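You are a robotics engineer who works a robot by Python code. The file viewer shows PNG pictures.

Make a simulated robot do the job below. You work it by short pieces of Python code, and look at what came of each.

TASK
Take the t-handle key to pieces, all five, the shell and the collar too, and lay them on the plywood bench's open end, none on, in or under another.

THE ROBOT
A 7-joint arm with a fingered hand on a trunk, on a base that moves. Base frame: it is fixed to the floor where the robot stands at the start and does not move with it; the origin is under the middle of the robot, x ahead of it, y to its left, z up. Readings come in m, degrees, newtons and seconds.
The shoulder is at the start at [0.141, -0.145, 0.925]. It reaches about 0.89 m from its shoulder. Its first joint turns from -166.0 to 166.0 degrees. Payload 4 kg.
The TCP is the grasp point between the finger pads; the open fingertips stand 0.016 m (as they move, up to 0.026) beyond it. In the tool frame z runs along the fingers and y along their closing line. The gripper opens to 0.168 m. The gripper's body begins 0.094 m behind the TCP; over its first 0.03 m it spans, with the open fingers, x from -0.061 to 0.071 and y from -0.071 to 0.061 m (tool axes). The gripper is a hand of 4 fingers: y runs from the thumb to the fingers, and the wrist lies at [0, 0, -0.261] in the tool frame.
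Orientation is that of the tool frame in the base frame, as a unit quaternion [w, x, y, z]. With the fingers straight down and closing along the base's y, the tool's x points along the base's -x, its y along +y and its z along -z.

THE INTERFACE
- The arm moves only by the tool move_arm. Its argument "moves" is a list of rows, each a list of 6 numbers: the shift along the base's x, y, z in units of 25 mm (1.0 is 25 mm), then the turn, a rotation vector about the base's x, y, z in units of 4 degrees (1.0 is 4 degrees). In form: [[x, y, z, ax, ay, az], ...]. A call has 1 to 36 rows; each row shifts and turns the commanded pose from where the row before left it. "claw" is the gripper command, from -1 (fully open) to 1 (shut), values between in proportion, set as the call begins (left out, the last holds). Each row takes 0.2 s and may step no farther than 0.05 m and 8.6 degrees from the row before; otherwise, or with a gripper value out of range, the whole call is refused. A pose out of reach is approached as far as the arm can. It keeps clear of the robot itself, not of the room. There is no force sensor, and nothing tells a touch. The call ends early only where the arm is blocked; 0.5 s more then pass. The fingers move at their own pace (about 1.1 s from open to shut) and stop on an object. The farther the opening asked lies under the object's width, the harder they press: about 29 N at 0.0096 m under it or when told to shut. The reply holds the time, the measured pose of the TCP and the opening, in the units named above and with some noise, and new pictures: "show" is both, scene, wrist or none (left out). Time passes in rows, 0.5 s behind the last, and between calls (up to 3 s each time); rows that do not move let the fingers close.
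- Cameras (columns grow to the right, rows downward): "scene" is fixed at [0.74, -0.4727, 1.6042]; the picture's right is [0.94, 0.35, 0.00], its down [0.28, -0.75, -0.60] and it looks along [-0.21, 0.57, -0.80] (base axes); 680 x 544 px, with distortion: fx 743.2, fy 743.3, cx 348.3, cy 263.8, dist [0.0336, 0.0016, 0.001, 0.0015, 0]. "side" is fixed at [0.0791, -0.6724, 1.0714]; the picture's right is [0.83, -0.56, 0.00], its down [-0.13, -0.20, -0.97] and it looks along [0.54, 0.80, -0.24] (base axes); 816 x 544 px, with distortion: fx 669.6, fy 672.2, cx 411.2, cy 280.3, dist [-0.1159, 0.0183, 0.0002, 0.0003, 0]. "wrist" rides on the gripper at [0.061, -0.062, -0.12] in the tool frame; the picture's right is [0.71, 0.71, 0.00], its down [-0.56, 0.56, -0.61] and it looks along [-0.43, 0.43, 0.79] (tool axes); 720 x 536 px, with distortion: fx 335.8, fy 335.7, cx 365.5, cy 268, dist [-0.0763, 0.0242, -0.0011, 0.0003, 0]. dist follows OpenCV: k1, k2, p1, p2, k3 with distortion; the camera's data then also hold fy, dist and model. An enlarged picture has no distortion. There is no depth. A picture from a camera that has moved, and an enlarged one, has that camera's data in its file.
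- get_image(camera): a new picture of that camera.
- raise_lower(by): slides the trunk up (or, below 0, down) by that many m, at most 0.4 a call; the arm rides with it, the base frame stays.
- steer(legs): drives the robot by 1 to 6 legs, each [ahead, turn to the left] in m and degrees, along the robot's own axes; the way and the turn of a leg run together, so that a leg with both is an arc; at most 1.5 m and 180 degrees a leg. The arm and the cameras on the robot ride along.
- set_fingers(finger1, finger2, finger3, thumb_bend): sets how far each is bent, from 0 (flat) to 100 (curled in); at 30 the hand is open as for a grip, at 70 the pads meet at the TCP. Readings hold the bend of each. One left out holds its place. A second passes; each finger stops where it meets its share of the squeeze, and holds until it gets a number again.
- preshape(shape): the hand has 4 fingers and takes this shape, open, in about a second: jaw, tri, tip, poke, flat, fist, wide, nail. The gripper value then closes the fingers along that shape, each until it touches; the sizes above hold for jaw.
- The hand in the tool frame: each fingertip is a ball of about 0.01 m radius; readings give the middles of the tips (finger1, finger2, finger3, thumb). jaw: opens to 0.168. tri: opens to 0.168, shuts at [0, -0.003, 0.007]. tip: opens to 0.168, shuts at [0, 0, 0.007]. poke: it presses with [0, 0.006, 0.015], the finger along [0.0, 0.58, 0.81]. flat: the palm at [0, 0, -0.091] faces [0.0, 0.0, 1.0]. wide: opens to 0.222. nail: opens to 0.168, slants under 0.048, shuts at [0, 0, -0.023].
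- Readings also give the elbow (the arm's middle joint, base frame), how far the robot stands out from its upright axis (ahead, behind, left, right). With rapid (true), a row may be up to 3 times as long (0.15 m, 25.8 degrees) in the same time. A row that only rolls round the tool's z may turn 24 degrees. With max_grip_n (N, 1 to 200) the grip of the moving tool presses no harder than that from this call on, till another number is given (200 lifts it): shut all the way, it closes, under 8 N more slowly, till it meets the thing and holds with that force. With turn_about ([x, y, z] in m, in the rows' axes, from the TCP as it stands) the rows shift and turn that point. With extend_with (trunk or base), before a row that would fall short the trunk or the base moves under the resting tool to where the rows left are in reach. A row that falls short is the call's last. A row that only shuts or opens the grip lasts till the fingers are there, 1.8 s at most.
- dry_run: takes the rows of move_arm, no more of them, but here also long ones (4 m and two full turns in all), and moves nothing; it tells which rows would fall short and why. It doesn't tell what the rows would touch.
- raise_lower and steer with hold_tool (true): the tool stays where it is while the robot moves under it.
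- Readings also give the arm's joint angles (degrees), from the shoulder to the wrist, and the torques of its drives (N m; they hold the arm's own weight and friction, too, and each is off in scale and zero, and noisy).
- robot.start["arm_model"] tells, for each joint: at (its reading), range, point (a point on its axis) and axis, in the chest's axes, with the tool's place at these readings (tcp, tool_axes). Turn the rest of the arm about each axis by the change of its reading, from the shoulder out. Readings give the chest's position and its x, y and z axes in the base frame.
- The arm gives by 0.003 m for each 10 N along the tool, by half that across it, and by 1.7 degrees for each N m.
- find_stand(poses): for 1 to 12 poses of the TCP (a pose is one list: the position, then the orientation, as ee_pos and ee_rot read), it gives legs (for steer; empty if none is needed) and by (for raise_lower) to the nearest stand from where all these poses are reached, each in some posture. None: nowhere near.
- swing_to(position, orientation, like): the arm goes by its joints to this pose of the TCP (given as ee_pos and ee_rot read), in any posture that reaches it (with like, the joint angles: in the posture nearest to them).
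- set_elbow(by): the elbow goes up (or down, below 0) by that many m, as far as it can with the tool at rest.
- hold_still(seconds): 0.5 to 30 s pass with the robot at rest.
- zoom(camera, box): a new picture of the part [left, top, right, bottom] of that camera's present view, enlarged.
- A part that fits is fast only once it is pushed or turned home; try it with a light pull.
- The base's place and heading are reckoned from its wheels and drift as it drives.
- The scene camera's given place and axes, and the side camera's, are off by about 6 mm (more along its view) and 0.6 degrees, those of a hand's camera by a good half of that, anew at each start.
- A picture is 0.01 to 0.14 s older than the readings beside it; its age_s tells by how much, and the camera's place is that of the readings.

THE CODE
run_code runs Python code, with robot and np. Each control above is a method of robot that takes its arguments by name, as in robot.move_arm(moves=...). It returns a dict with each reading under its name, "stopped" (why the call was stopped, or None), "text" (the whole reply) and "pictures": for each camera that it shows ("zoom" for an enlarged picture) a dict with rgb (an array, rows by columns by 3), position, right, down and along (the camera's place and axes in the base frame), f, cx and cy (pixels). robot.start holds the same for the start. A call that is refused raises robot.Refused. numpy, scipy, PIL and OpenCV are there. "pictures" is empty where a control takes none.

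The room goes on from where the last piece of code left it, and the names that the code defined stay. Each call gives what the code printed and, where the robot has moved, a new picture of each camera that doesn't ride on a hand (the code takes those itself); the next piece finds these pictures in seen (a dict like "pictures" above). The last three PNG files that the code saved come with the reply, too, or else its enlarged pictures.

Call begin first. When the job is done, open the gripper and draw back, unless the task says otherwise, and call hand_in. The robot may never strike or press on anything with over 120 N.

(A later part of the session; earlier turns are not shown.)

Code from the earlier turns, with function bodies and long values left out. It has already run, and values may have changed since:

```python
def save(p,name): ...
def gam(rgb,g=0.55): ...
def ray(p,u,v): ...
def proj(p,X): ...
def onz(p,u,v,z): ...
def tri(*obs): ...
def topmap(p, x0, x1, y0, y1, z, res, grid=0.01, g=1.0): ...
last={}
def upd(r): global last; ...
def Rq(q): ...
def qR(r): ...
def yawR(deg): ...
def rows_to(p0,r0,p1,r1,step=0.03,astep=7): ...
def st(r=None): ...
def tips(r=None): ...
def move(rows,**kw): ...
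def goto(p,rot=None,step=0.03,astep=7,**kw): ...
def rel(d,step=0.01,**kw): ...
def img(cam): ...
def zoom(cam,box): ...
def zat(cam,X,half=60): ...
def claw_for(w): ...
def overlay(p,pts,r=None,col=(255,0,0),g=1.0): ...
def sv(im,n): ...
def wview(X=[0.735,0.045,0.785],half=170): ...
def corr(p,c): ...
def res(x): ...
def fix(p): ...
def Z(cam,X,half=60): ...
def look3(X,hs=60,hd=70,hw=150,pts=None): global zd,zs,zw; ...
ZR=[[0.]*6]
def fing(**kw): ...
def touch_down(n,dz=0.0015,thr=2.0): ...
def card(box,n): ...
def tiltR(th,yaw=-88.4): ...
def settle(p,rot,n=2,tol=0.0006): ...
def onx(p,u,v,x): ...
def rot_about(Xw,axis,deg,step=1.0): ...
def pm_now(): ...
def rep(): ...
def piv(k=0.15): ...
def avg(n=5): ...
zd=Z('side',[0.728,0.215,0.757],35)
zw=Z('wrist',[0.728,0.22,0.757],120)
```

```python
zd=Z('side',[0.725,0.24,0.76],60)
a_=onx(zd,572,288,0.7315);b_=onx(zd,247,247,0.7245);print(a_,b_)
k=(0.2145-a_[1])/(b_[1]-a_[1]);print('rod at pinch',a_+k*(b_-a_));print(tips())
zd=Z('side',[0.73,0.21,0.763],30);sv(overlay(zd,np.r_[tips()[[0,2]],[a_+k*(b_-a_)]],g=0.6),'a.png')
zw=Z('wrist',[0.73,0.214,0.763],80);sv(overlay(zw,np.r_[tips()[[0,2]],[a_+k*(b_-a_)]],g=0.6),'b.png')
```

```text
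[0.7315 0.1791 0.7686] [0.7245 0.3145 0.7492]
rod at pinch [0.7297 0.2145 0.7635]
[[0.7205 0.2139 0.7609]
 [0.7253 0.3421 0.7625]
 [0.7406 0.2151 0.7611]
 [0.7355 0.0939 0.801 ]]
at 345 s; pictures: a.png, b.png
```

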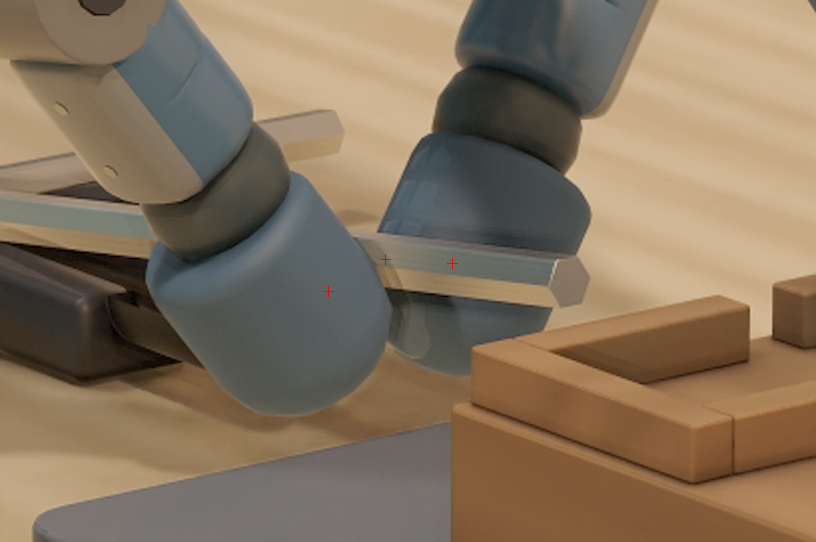

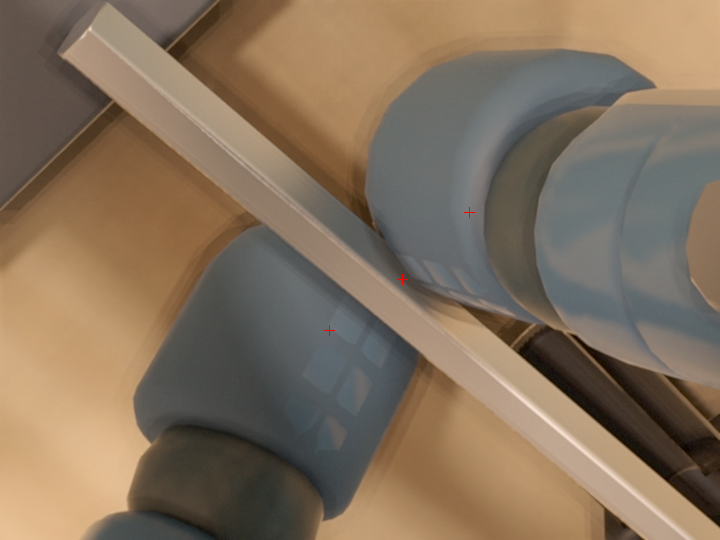

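```python
rel([0,0,-0.008],step=0.002);upd(robot.hold_still(seconds=0.5));rep()
fing(finger1=68,finger3=68);fing(finger1=64,finger3=64)
rel([0,0,0.03],step=0.005);rel([0,0,0.06],step=0.02)
goto([0.66,0.0,0.88],yawR(-35),step=0.025);st()
r=upd(robot.preshape(shape='nail'));print(r['text'])
for i,w in enumerate((0.04,0.018,0.006)):
    move(ZR*5,claw=claw_for(w));st();print(last['fingertips'])
    if i==1: save(Z('side',np.array(last['ee_pos'])+[0,0,0.03],130),'a.png')
save(Z('side',np.array(last['ee_pos'])+[0,0,0.03],70),'b.png')
save(img('wrist'),'c.png')
```

```text
[0.7308 0.2152 0.7599] -8.9 [69.0, 1.0, 70.0, 4.0] [0.25, -0.17, -20.71, -7.63, 0.25, 0.08] z [0.7534 0.7527 0.7935] x [0.7211 0.7395] ythumb 0.0936
t 347.8 pos [0.7308 0.2152 0.76  ] yaw/p/r [ 2.5 -0.3 -8.9] w 0.1125 bend [68.0, 1.0, 68.0, 4.0] stop None
t 349.0 pos [0.7308 0.2152 0.76  ] yaw/p/r [ 2.5 -0.3 -8.9] w 0.1132 bend [64.0, 1.0, 64.0, 4.0] stop None
t 354.2 pos [0.6621 0.0002 0.8833] yaw/p/r [-35.    0.3  -0.1] w 0.1137 bend [64.0, 1.0, 64.0, 4.0] stop None
time: 355.1
ee_pos: [0.6621, 0.0001, 0.8835]
ee_rot: [-0.002, 0.301, 0.954, -0.002]
gripper_width: 0.166
shape: nail
bend: [8.0, 30.0, 9.0, 28.0]
fingertips: [[0.1199, -0.0006, -0.0095], [-0.0002, 0.0934, 0.0055], [-0.1203, -0.0007, -0.0094], [0.0001, -0.0938, 0.0063]]
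joint angles: [35.4, -50.1, 16.0, 102.1, 0.1, 62.3, -40.3]
joint torques: [0.2, -0.1, -13.99, -8.01, 0.04, 0.04, 0.0]
elbow: [0.4015, -0.0693, 1.2478]
trunk travel left (down, up): [-0.487, 0.103]
robot x, y, heading: [0.0989, -0.0022, 0.3]
stands out: [0.672, 0.255, 0.267, 0.267]
chest position: [0.103, 0.0007, 1.0038]
chest axes: [[1.0, 0.002, 0.0], [-0.002, 1.0, 0.0], [0.0, 0.0, 1.0]]
t 358.5 pos [0.6621 0.0001 0.8835] yaw/p/r [-35.    0.3  -0.1] w 0.0403 bend [4.0, 67.0, 4.0, 45.0] stop None
[[0.1255, 0.0004, -0.0126], [-0.0004, 0.0289, -0.023], [-0.125, 0.0008, -0.0134], [0.0001, -0.0298, -0.0232]]
t 360.3 pos [0.6621 0.0001 0.8835] yaw/p/r [-35.    0.3  -0.1] w 0.0176 bend [5.0, 74.0, 5.0, 51.0] stop None
[[0.124, -0.0005, -0.0127], [0.0, 0.0183, -0.024], [-0.1241, 0.0, -0.0124], [-0.0002, -0.0178, -0.0231]]
t 361.9 pos [0.6621 0.0001 0.8835] yaw/p/r [-35.    0.3  -0.1] w 0.0068 bend [3.0, 76.0, 5.0, 56.0] stop None
[[0.1254, -0.0003, -0.0137], [0.0, 0.0133, -0.0239], [-0.1245, 0.0009, -0.0118], [0.0002, -0.0126, -0.0227]]
at 362 s; pictures: scene, side, a.png, b.png, c.png
```

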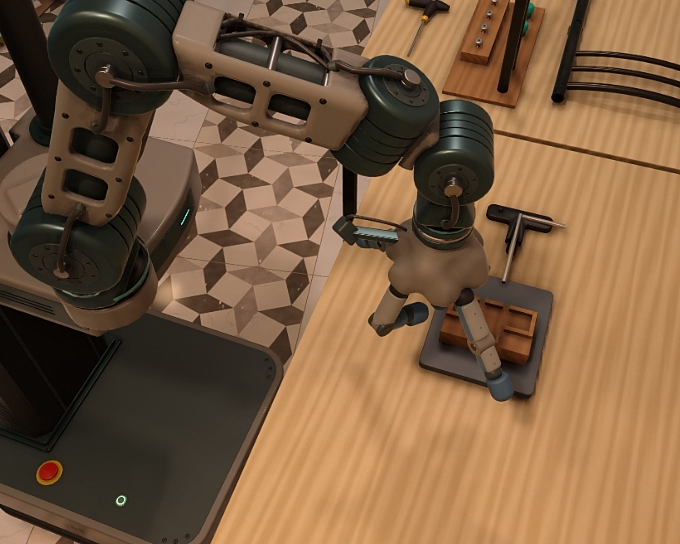

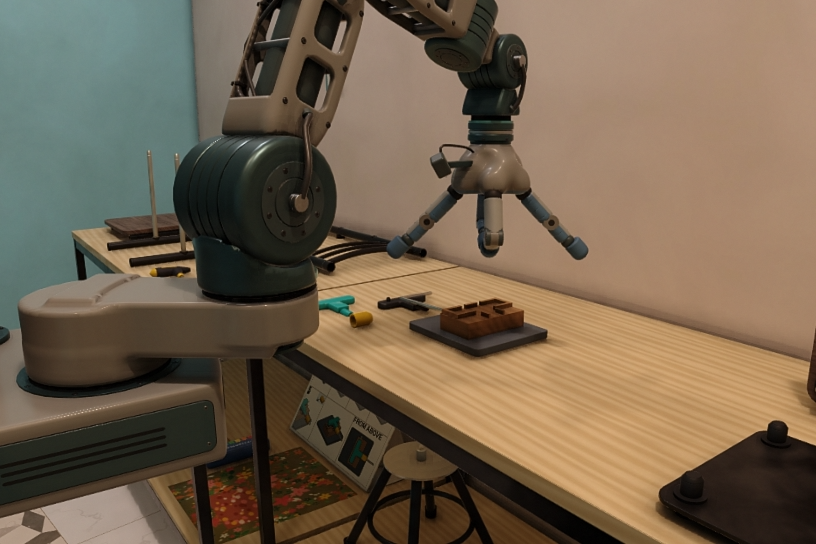

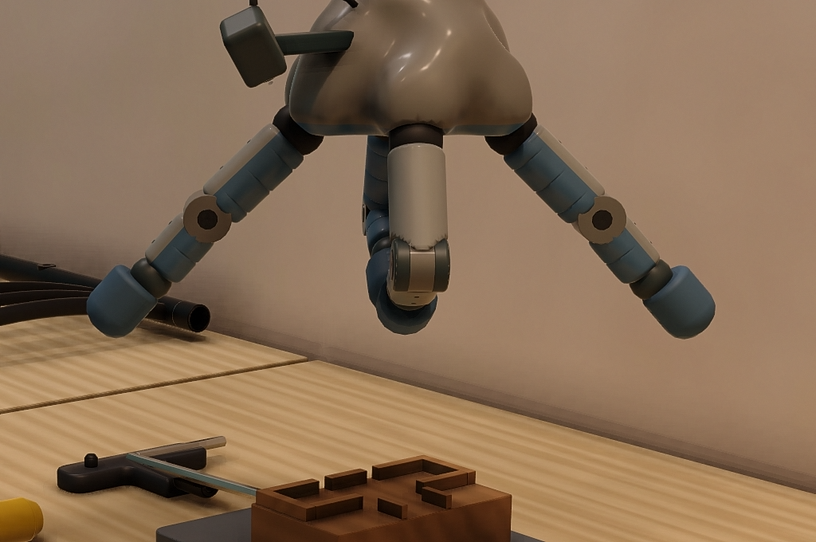

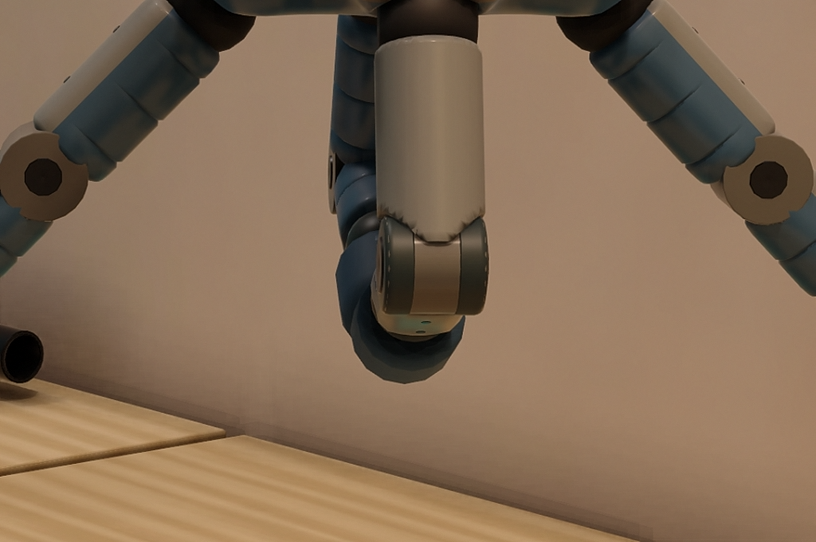

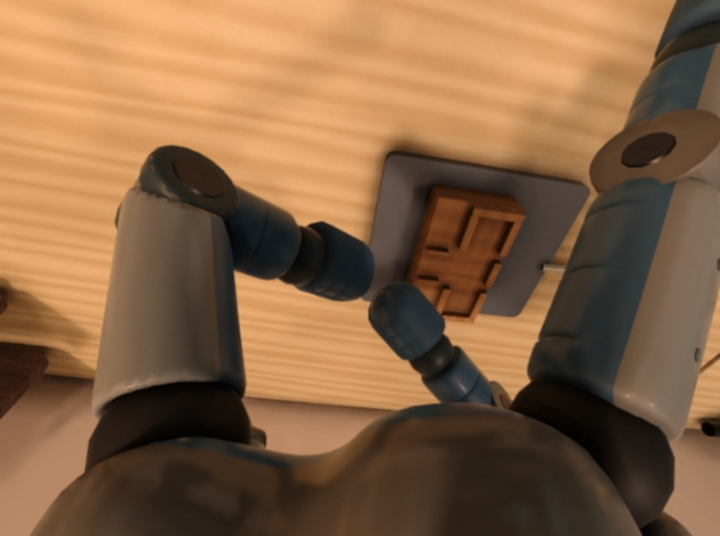

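```python
upd(robot.preshape(shape='jaw'))
goto([0.62,0.12,0.93],yawR(-42.6),step=0.025,claw=claw_for(0.03));st();print(last['fingertips'])
zs=Z('scene',[0.735,0.25,0.755],68)
sv(topmap(zs,0.66,0.81,0.15,0.33,0.752,0.0002,0.01,g=0.6),'a.png')
zd=Z('side',[0.725,0.27,0.755],50);sv(gam(zd['rgb'],0.6),'b.png');sv(gam(zs['rgb'],0.6),'c.png')
```

```text
t 364.6 pos [0.6186 0.1195 0.9298] yaw/p/r [-42.7  -0.2  -0.1] w 0.052 bend [56.0, 56.0, 56.0, 59.0] stop None
[[0.0379, 0.0006, 0.0069], [-0.0005, 0.0387, 0.0069], [-0.0377, -0.0004, 0.0075], [-0.0007, -0.0336, 0.0068]]
at 365 s; pictures: scene, side, a.png, b.png, c.png
```

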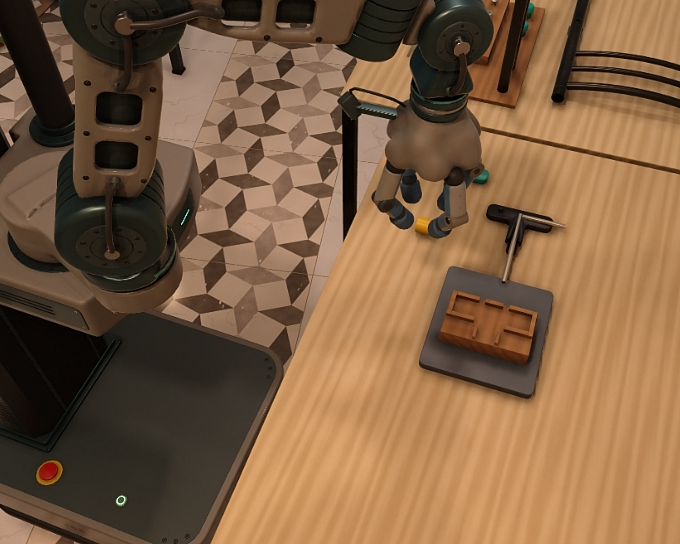

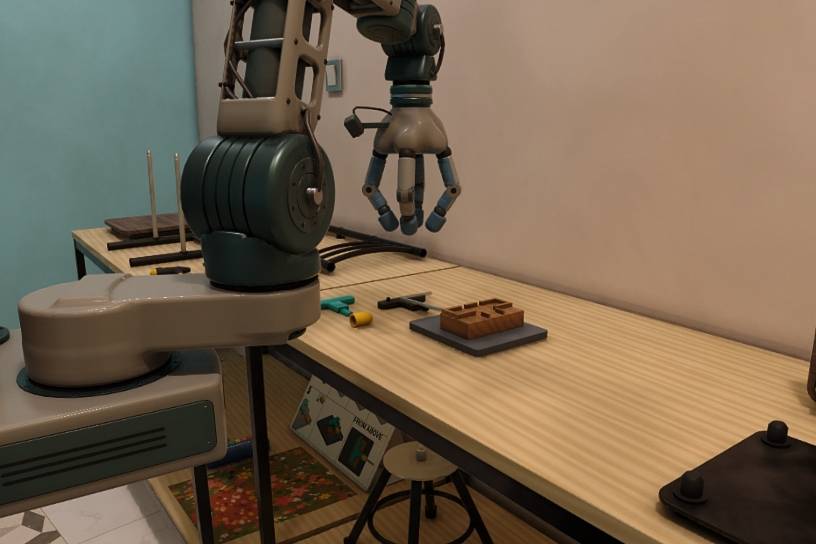

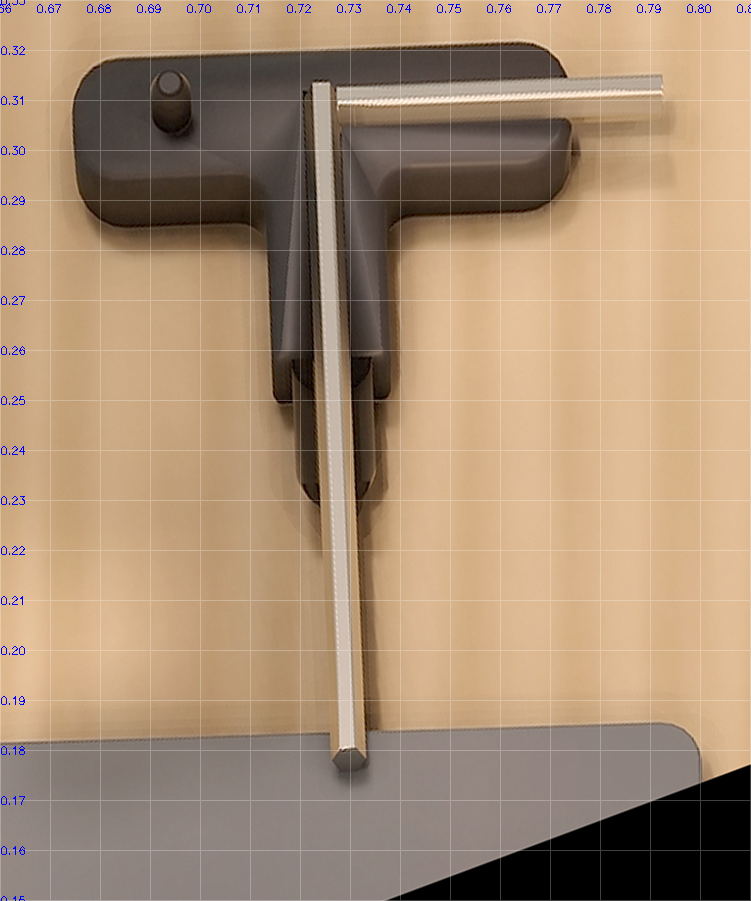

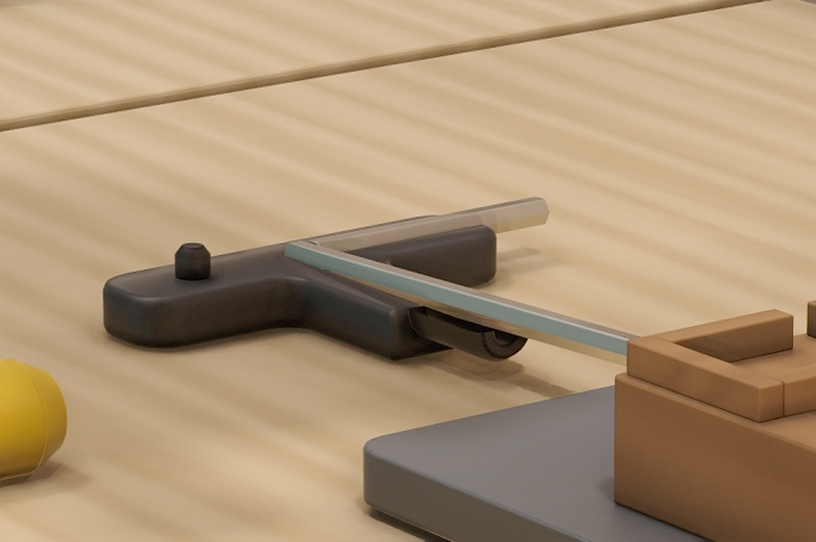

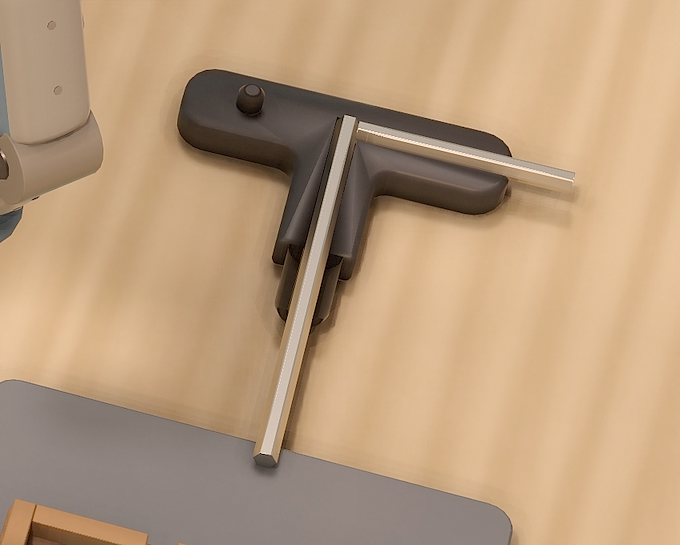

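```python
move(ZR*5,claw=claw_for(0.032),max_grip_n=10)
fing(finger1=62.5,finger2=62.5,finger3=62.5,thumb_bend=62.5);print(last['fingertips'])
TX=np.array([np.cos(np.radians(2.3)),np.sin(np.radians(2.3)),0]);TY=np.array([-TX[1],TX[0],0])
Rg=tiltR(-18.0,-42.7)
pm=np.array([0.7293,0.2095,0.7577]);pg=pm-Rg.apply([0,0,0.0068])
goto(pg+[0,0,0.10],Rg,step=0.02,astep=4)
goto(pg+[0,0,0.022],Rg,step=0.01);upd(robot.hold_still(seconds=1));st();print(pg);print(tips());print(last['joint angles'],last['joint torques'])
look3([0.729,0.21,0.77],hs=60,hd=55,hw=150)
```

```text
t 366.9 pos [0.6186 0.1195 0.9297] yaw/p/r [-42.6  -0.1  -0. ] w 0.0218 bend [62.0, 62.0, 62.0, 62.0] stop None
[[0.026, -0.0001, 0.0072], [0.0005, 0.0267, 0.0072], [-0.0266, 0.0, 0.0069], [-0.0002, -0.0258, 0.0066]]
t 372.1 pos [0.7292 0.2113 0.7868] yaw/p/r [-42.8  -0.8 -18.2] w 0.0223 bend [62.0, 62.0, 62.0, 62.0] stop None
[0.7292 0.2116 0.7642]
[[0.7096 0.2258 0.7734]
 [0.7471 0.2281 0.774 ]
 [0.7488 0.1921 0.7861]
 [0.7119 0.191  0.7863]]
[-16.3, -20.5, 48.7, 73.3, 36.2, 64.1, -42.6] [0.15, -0.11, -19.81, -7.21, 0.52, 0.05, -0.01]
at 372 s; pictures: scene, side, a.png, b.png, c.png
```

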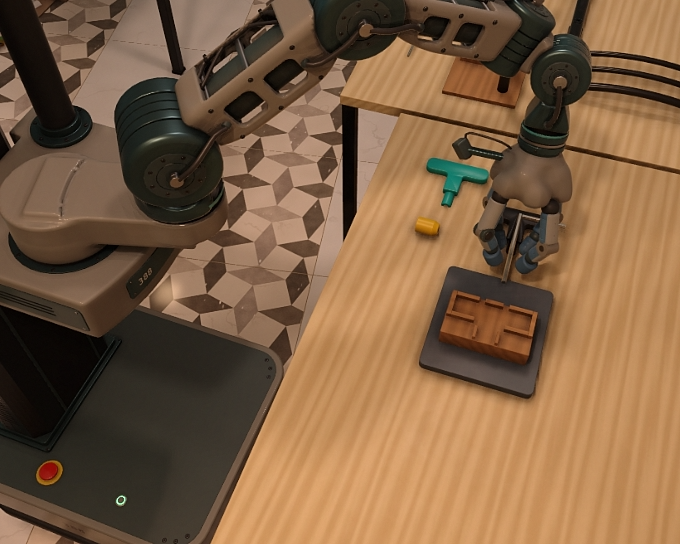

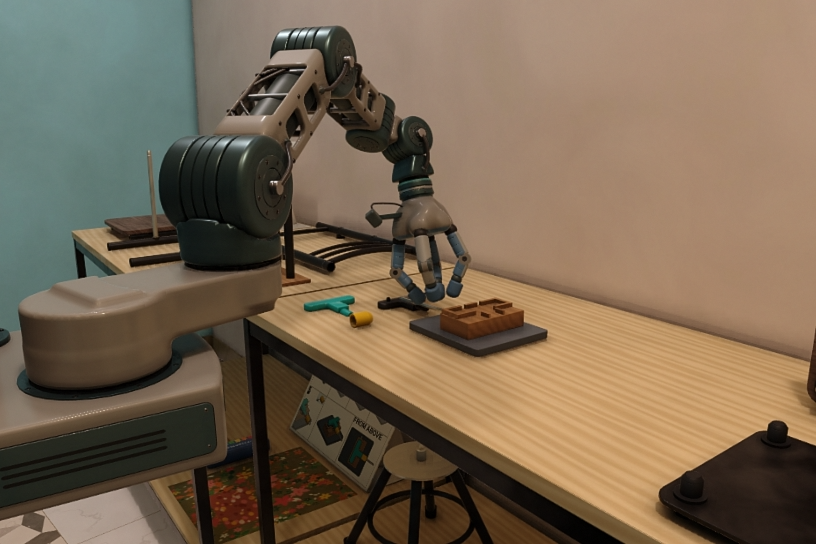

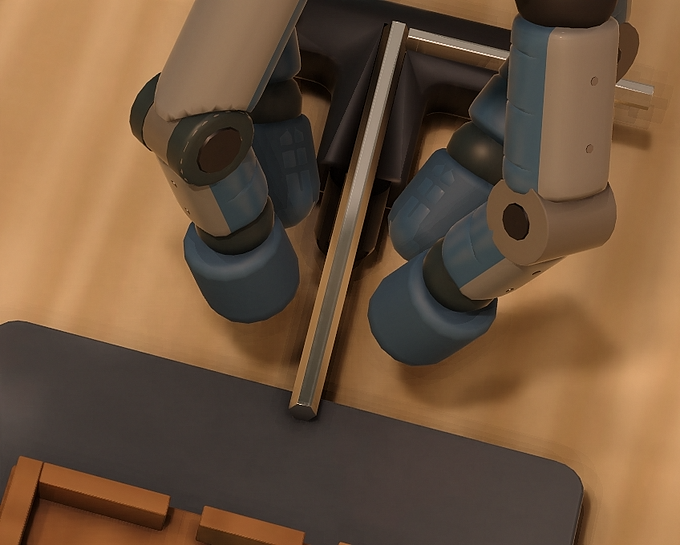

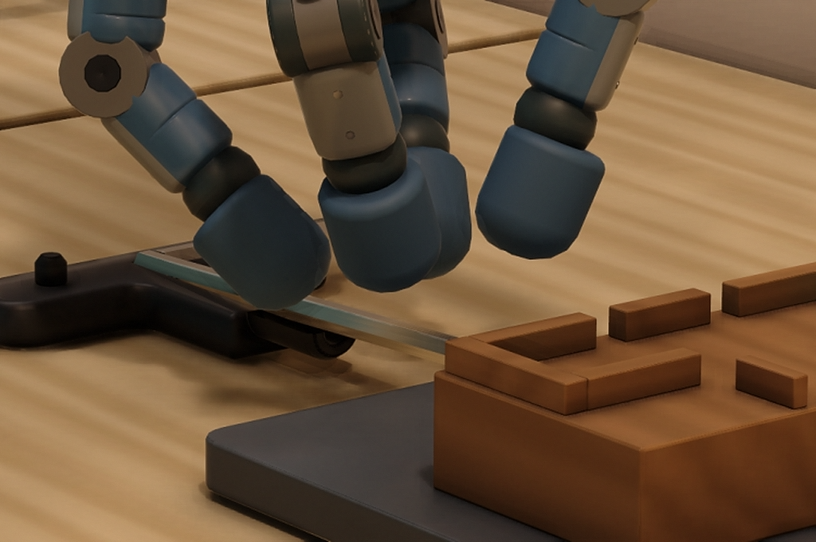

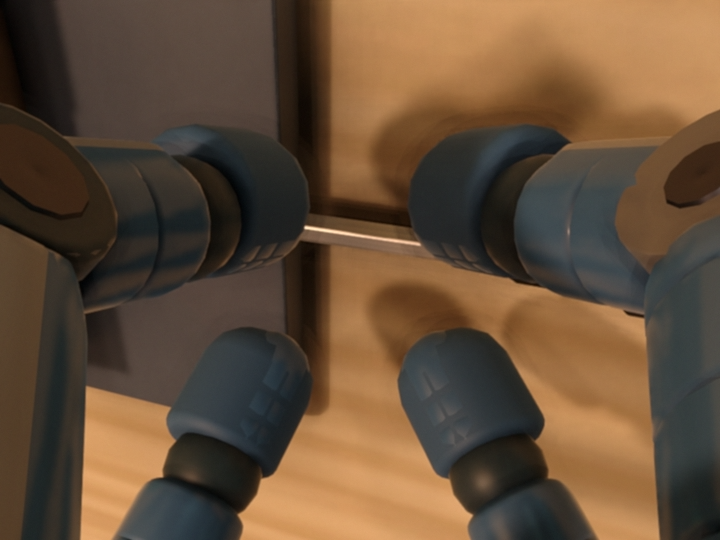

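```python
def all4(b): 
    upd(robot.set_fingers(finger1=b,finger2=b,finger3=b,thumb_bend=b));t=tips()
    print(last['bend'],np.array(last['ee_pos']),'rear gap',round(np.linalg.norm(t[0]-t[1]),4),'front gap',round(np.linalg.norm(t[2]-t[3]),4),'z',t[:,2],'J3',last['joint torques'][2])
all4(63.7)
rel([0,0.0,-0.018],step=0.003);upd(robot.hold_still(seconds=0.5));st();print(tips());print(last['joint torques'])
J0=last['joint torques'][2]
for i in range(5):
    rel([0,0,-0.0012],step=0.0012);upd(robot.hold_still(seconds=0.5));print(last['ee_pos'],tips()[:,2],last['joint torques'])
    if last['joint torques'][2]-J0>1.0 or tips()[:2,2].mean()<0.7528: break
look3([0.729,0.21,0.76],hs=60,hd=55,hw=150)
```

```text
[63.0, 63.0, 63.0, 63.0] [0.7291 0.2113 0.7868] rear gap 0.0359 front gap 0.0333 z [0.7746 0.7741 0.7851 0.7853] J3 -19.94
t 375.1 pos [0.7294 0.2115 0.7686] yaw/p/r [-42.8  -0.8 -18.2] w 0.0195 bend [63.0, 63.0, 63.0, 63.0] stop None
[[0.7114 0.2251 0.7564]
 [0.7472 0.2273 0.7559]
 [0.7469 0.194  0.7669]
 [0.7136 0.1925 0.7671]]
[0.25, -0.09, -20.22, -7.08, 0.49, 0.07, -0.02]
[0.7279, 0.2128, 0.7661] [0.7539 0.7533 0.7644 0.7646] [0.21, -0.09, -20.07, -7.04, 0.52, 0.07, -0.02]
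[0.728, 0.2128, 0.7662] [0.754  0.7534 0.7645 0.7647] [0.21, -0.08, -19.95, -7.02, 0.51, 0.07, -0.03]
[0.7289, 0.2133, 0.7642] [0.752  0.7515 0.7625 0.7627] [0.22, -0.09, -20.09, -7.0, 0.51, 0.07, -0.01]
at 378 s; pictures: scene, side, a.png, b.png, c.png
```

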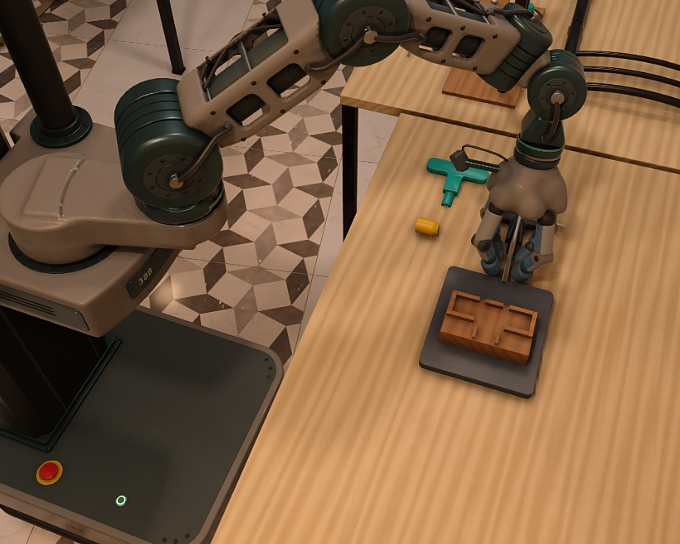

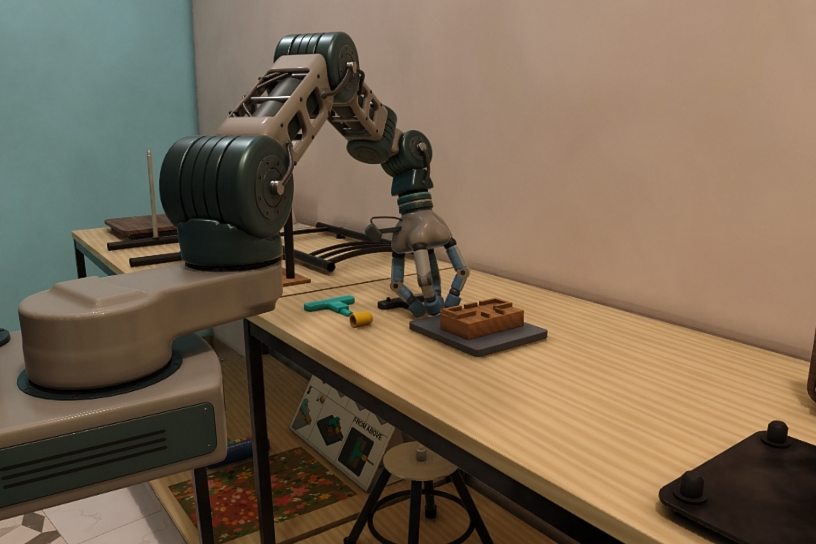

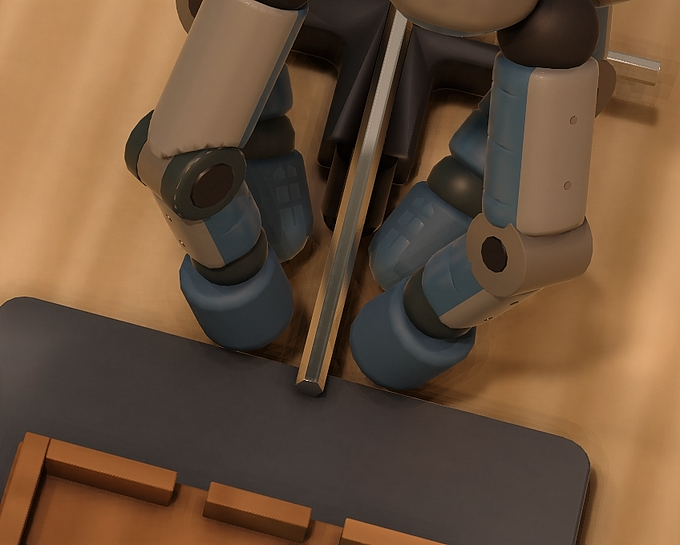

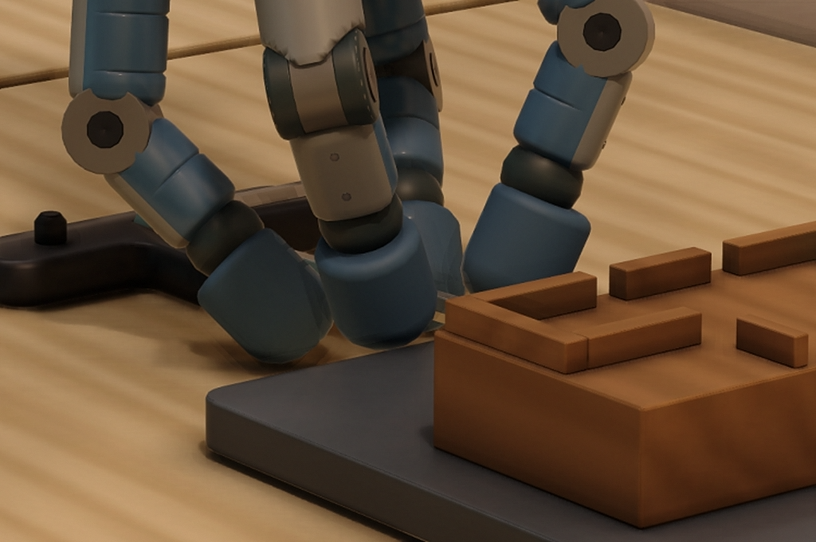

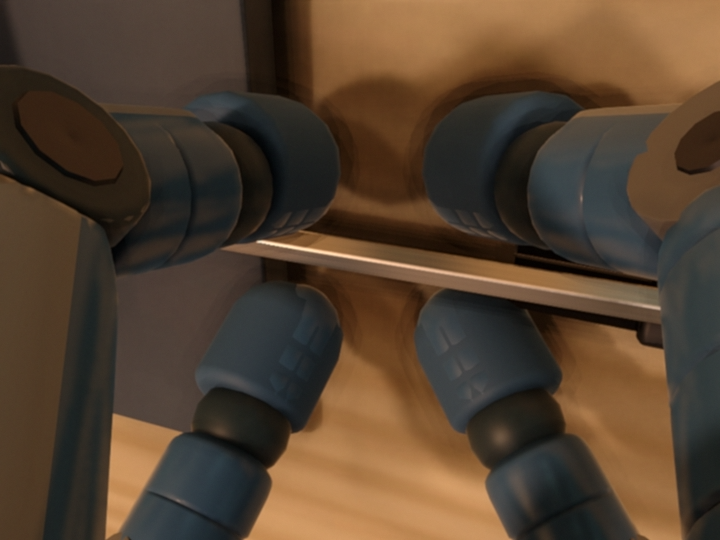

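```python
rel([0.0006,0,0],step=0.001)
all4(65);all4(66)
sv(gam(Z('side',[0.725,0.25,0.76],60)['rgb'],0.7),'a.png')
all4(67)
sv(gam(Z('side',[0.725,0.25,0.76],60)['rgb'],0.7),'b.png')
sv(gam(Z('scene',[0.735,0.24,0.76],70)['rgb'],0.7),'c.png')
```

```text
[65.0, 65.0, 65.0, 65.0] [0.7298 0.2135 0.7649] rear gap 0.0282 front gap 0.0273 z [0.7533 0.7544 0.7627 0.7632] J3 -20.06
[66.0, 66.0, 66.0, 66.0] [0.7298 0.2135 0.7649] rear gap 0.0255 front gap 0.0258 z [0.7541 0.7545 0.7623 0.7614] J3 -20.0
[67.0, 67.0, 67.0, 67.0] [0.7298 0.2134 0.7648] rear gap 0.0231 front gap 0.0241 z [0.7544 0.7545 0.7624 0.7618] J3 -19.91
at 381 s; pictures: scene, side, a.png, b.png, c.png
```

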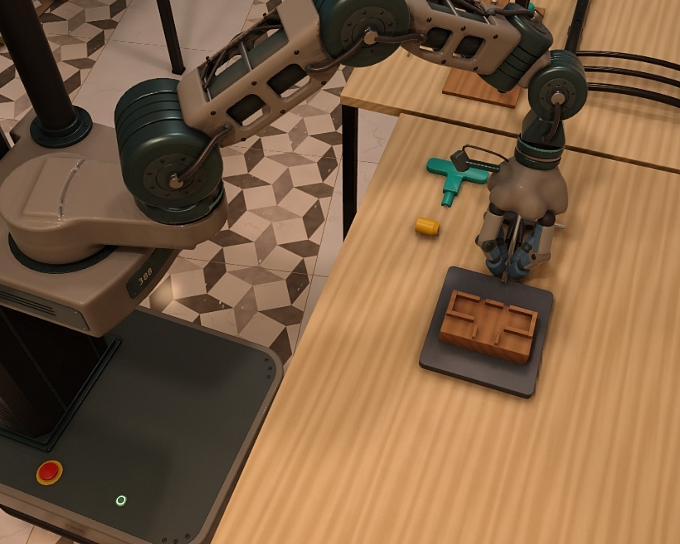

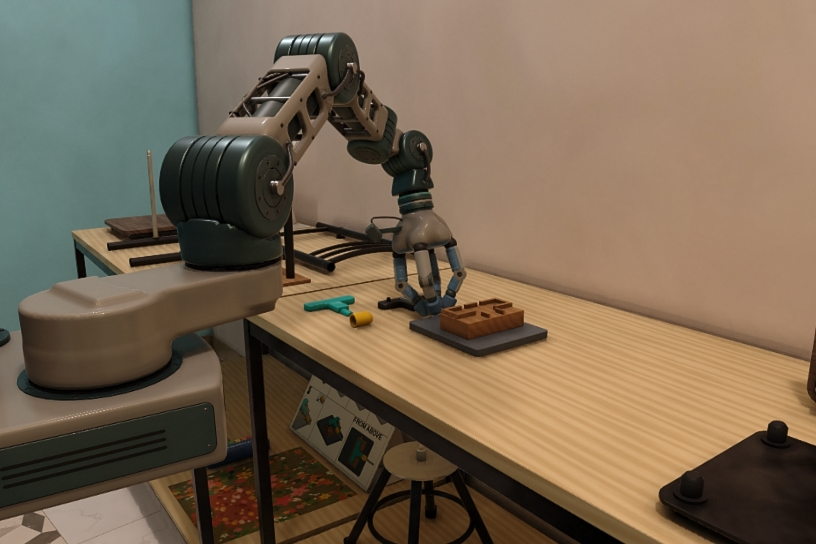

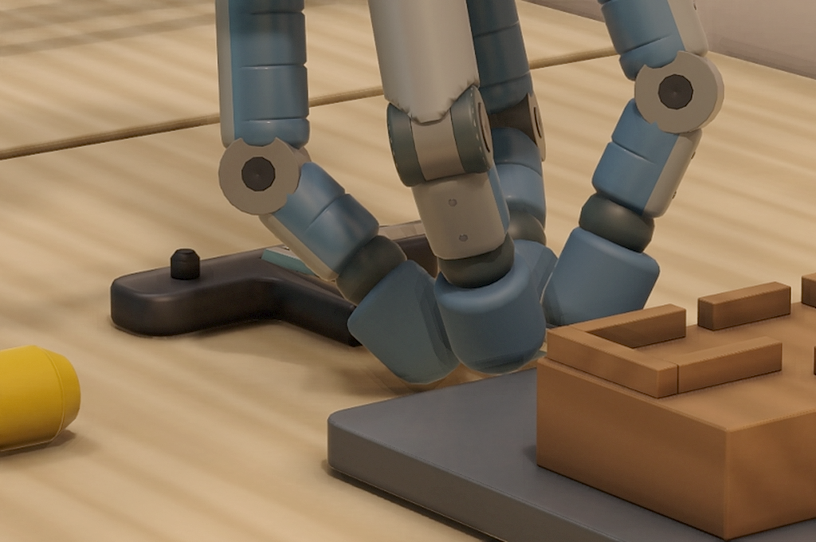

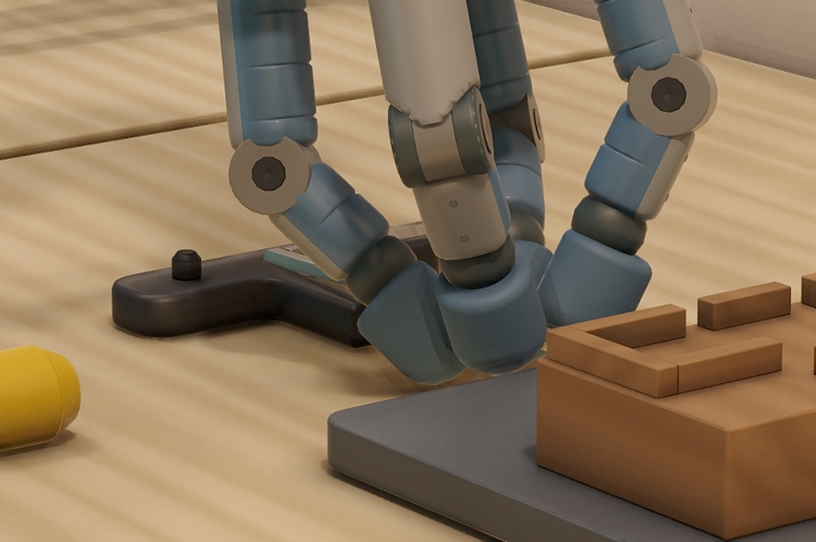

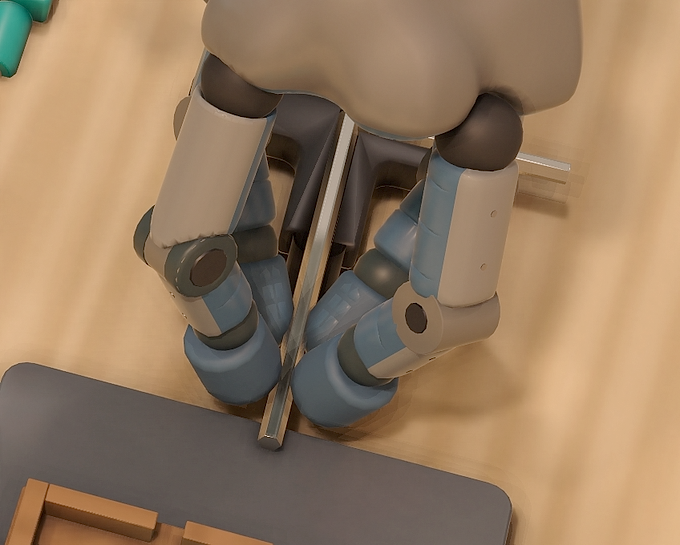

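```python
all4(68)
sv(gam(Z('side',[0.725,0.25,0.76],60)['rgb'],0.7),'a.png')
rel([0,0,0.010],step=0.002);upd(robot.hold_still(seconds=0.5));st();print(tips())
sv(gam(Z('side',[0.725,0.25,0.76],60)['rgb'],0.7),'b.png')
sv(gam(Z('scene',[0.735,0.24,0.76],70)['rgb'],0.7),'c.png')
```

```text
[67.0, 67.0, 67.0, 69.0] [0.7296 0.2134 0.7654] rear gap 0.0221 front gap 0.0211 z [0.7542 0.7536 0.7609 0.7624] J3 -19.34
t 384.1 pos [0.7281 0.2133 0.7742] yaw/p/r [-42.6  -0.8 -18.3] w 0.0048 bend [67.0, 67.0, 68.0, 68.0] stop None
[[0.7167 0.2208 0.7629]
 [0.7379 0.2212 0.7634]
 [0.7376 0.2023 0.7703]
 [0.7191 0.2018 0.7696]]
at 384 s; pictures: scene, side, a.png, b.png, c.png
```

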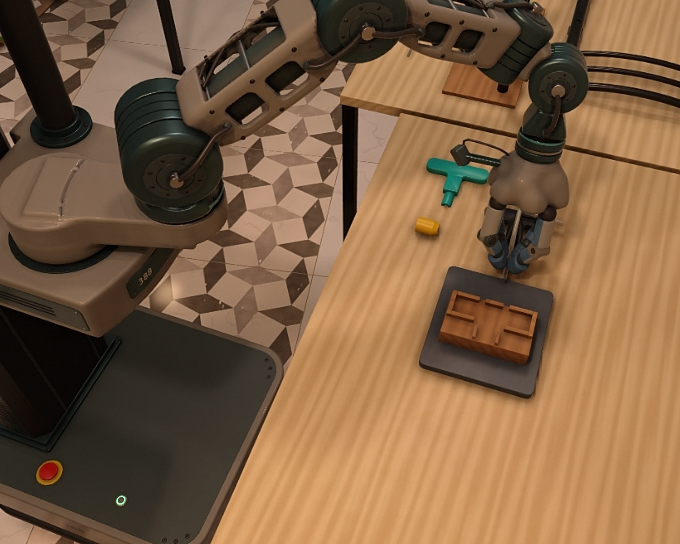

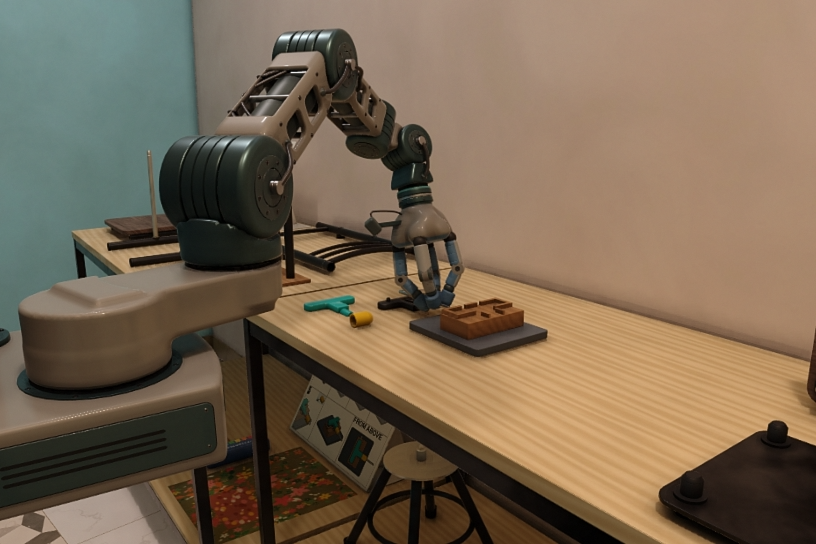

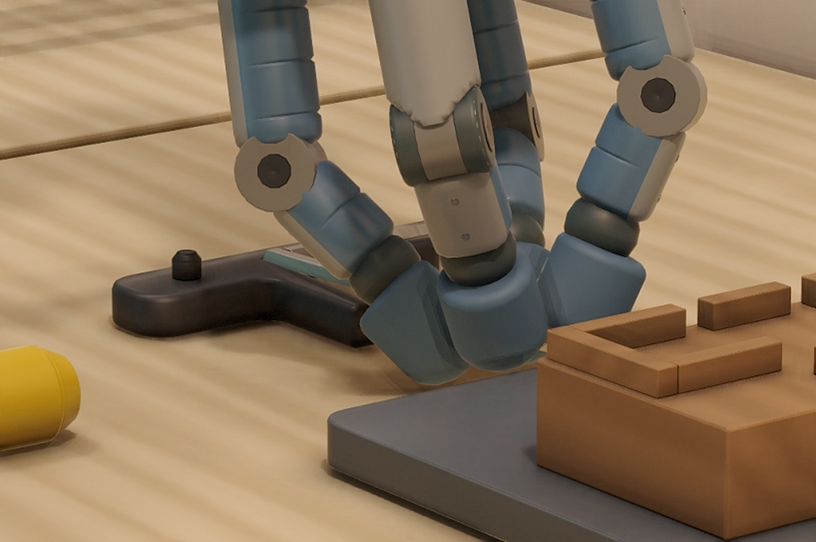

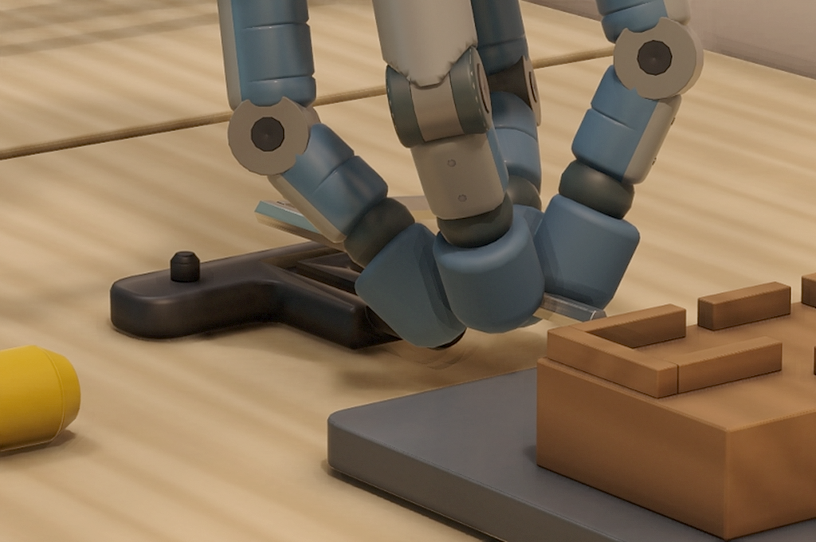

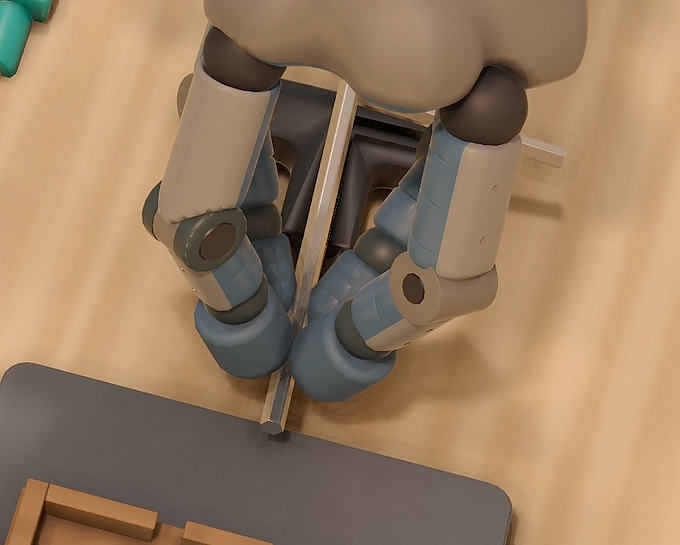

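```python
rel([0,0,0.02],step=0.003);st()
save(Z('side',[0.725,0.25,0.78],65),'a.png')
rel([-0.085,-0.02,0],step=0.005);st()
save(Z('side',[0.64,0.23,0.78],70),'b.png')
```

```text
t 386.0 pos [0.7274 0.2132 0.7948] yaw/p/r [-42.6  -0.8 -18.3] w 0.0048 bend [67.0, 67.0, 68.0, 68.0] stop None
t 390.0 pos [0.643  0.1931 0.7962] yaw/p/r [-42.7  -0.9 -18.4] w 0.0048 bend [67.0, 67.0, 68.0, 68.0] stop None
at 390 s; pictures: scene, side, a.png, b.png
```

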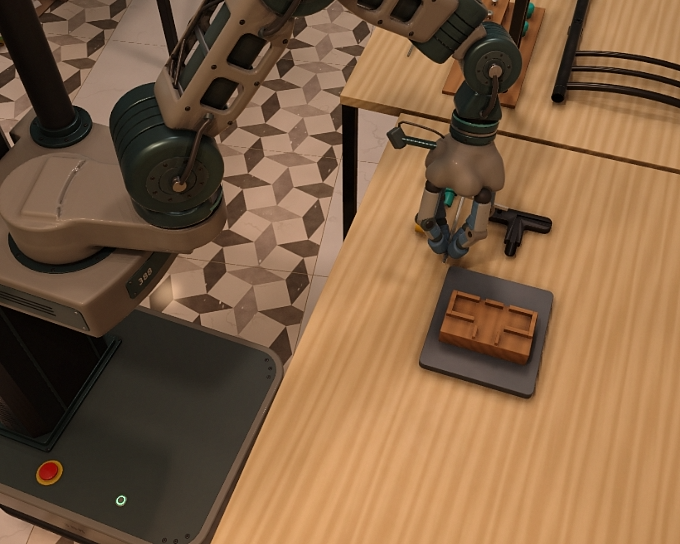

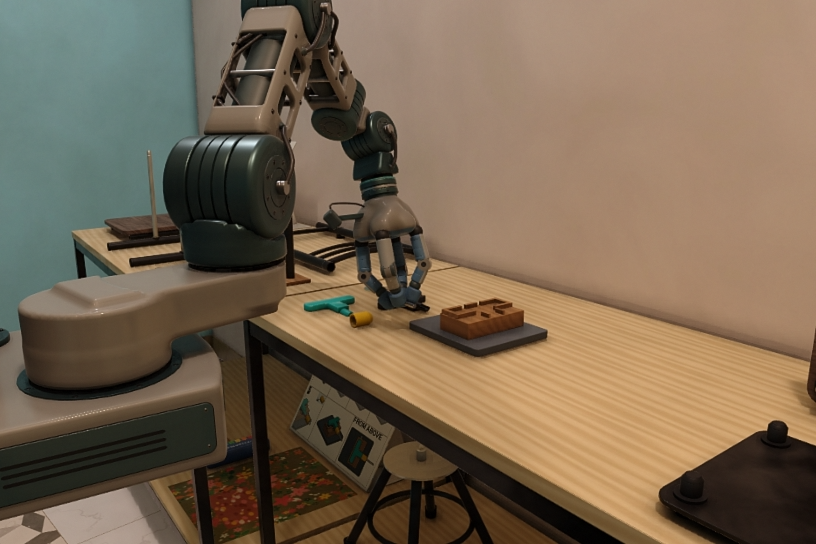

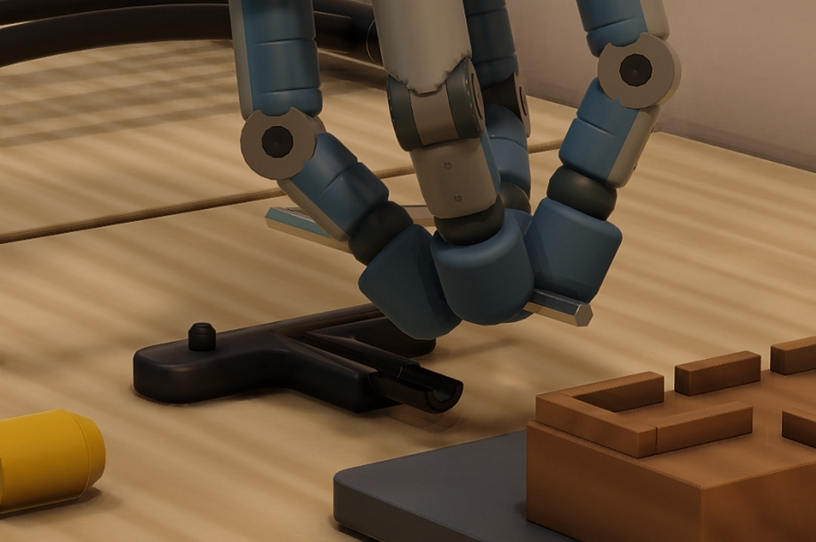

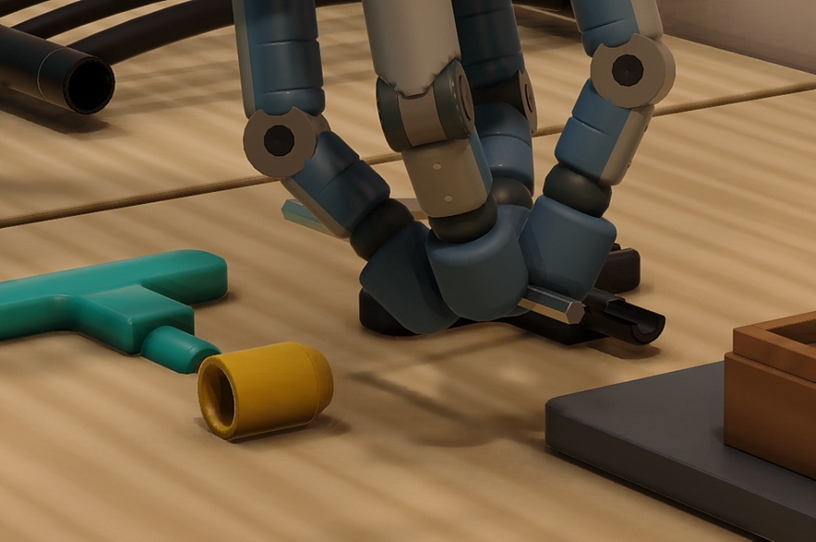

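```python
rel([-0.068,-0.05,0],step=0.005)
rel([-0.010,-0.075,0],step=0.005);st()
rel([0,0,-0.018],step=0.003);upd(robot.hold_still(seconds=0.5));st();print(tips(),last['joint torques'],last['joint angles'])
look3([0.58,0.10,0.76],hs=80,hd=80,hw=220)
```

```text
t 397.4 pos [0.5659 0.0693 0.7946] yaw/p/r [-42.7  -0.8 -18.2] w 0.0047 bend [67.0, 67.0, 68.0, 68.0] stop None
t 399.4 pos [0.5649 0.0678 0.7776] yaw/p/r [-42.6  -0.8 -18.3] w 0.0047 bend [67.0, 67.0, 68.0, 68.0] stop None
[[0.5535 0.0753 0.7663]
 [0.5752 0.0766 0.7676]
 [0.5744 0.0568 0.7737]
 [0.5558 0.0565 0.7747]] [0.07, 0.0, -10.4, -5.2, 0.54, 0.11, 0.04] [-0.7, -36.7, 14.2, 135.1, 19.5, 39.8, -21.3]
at 399 s; pictures: scene, side, a.png, b.png, c.png
```

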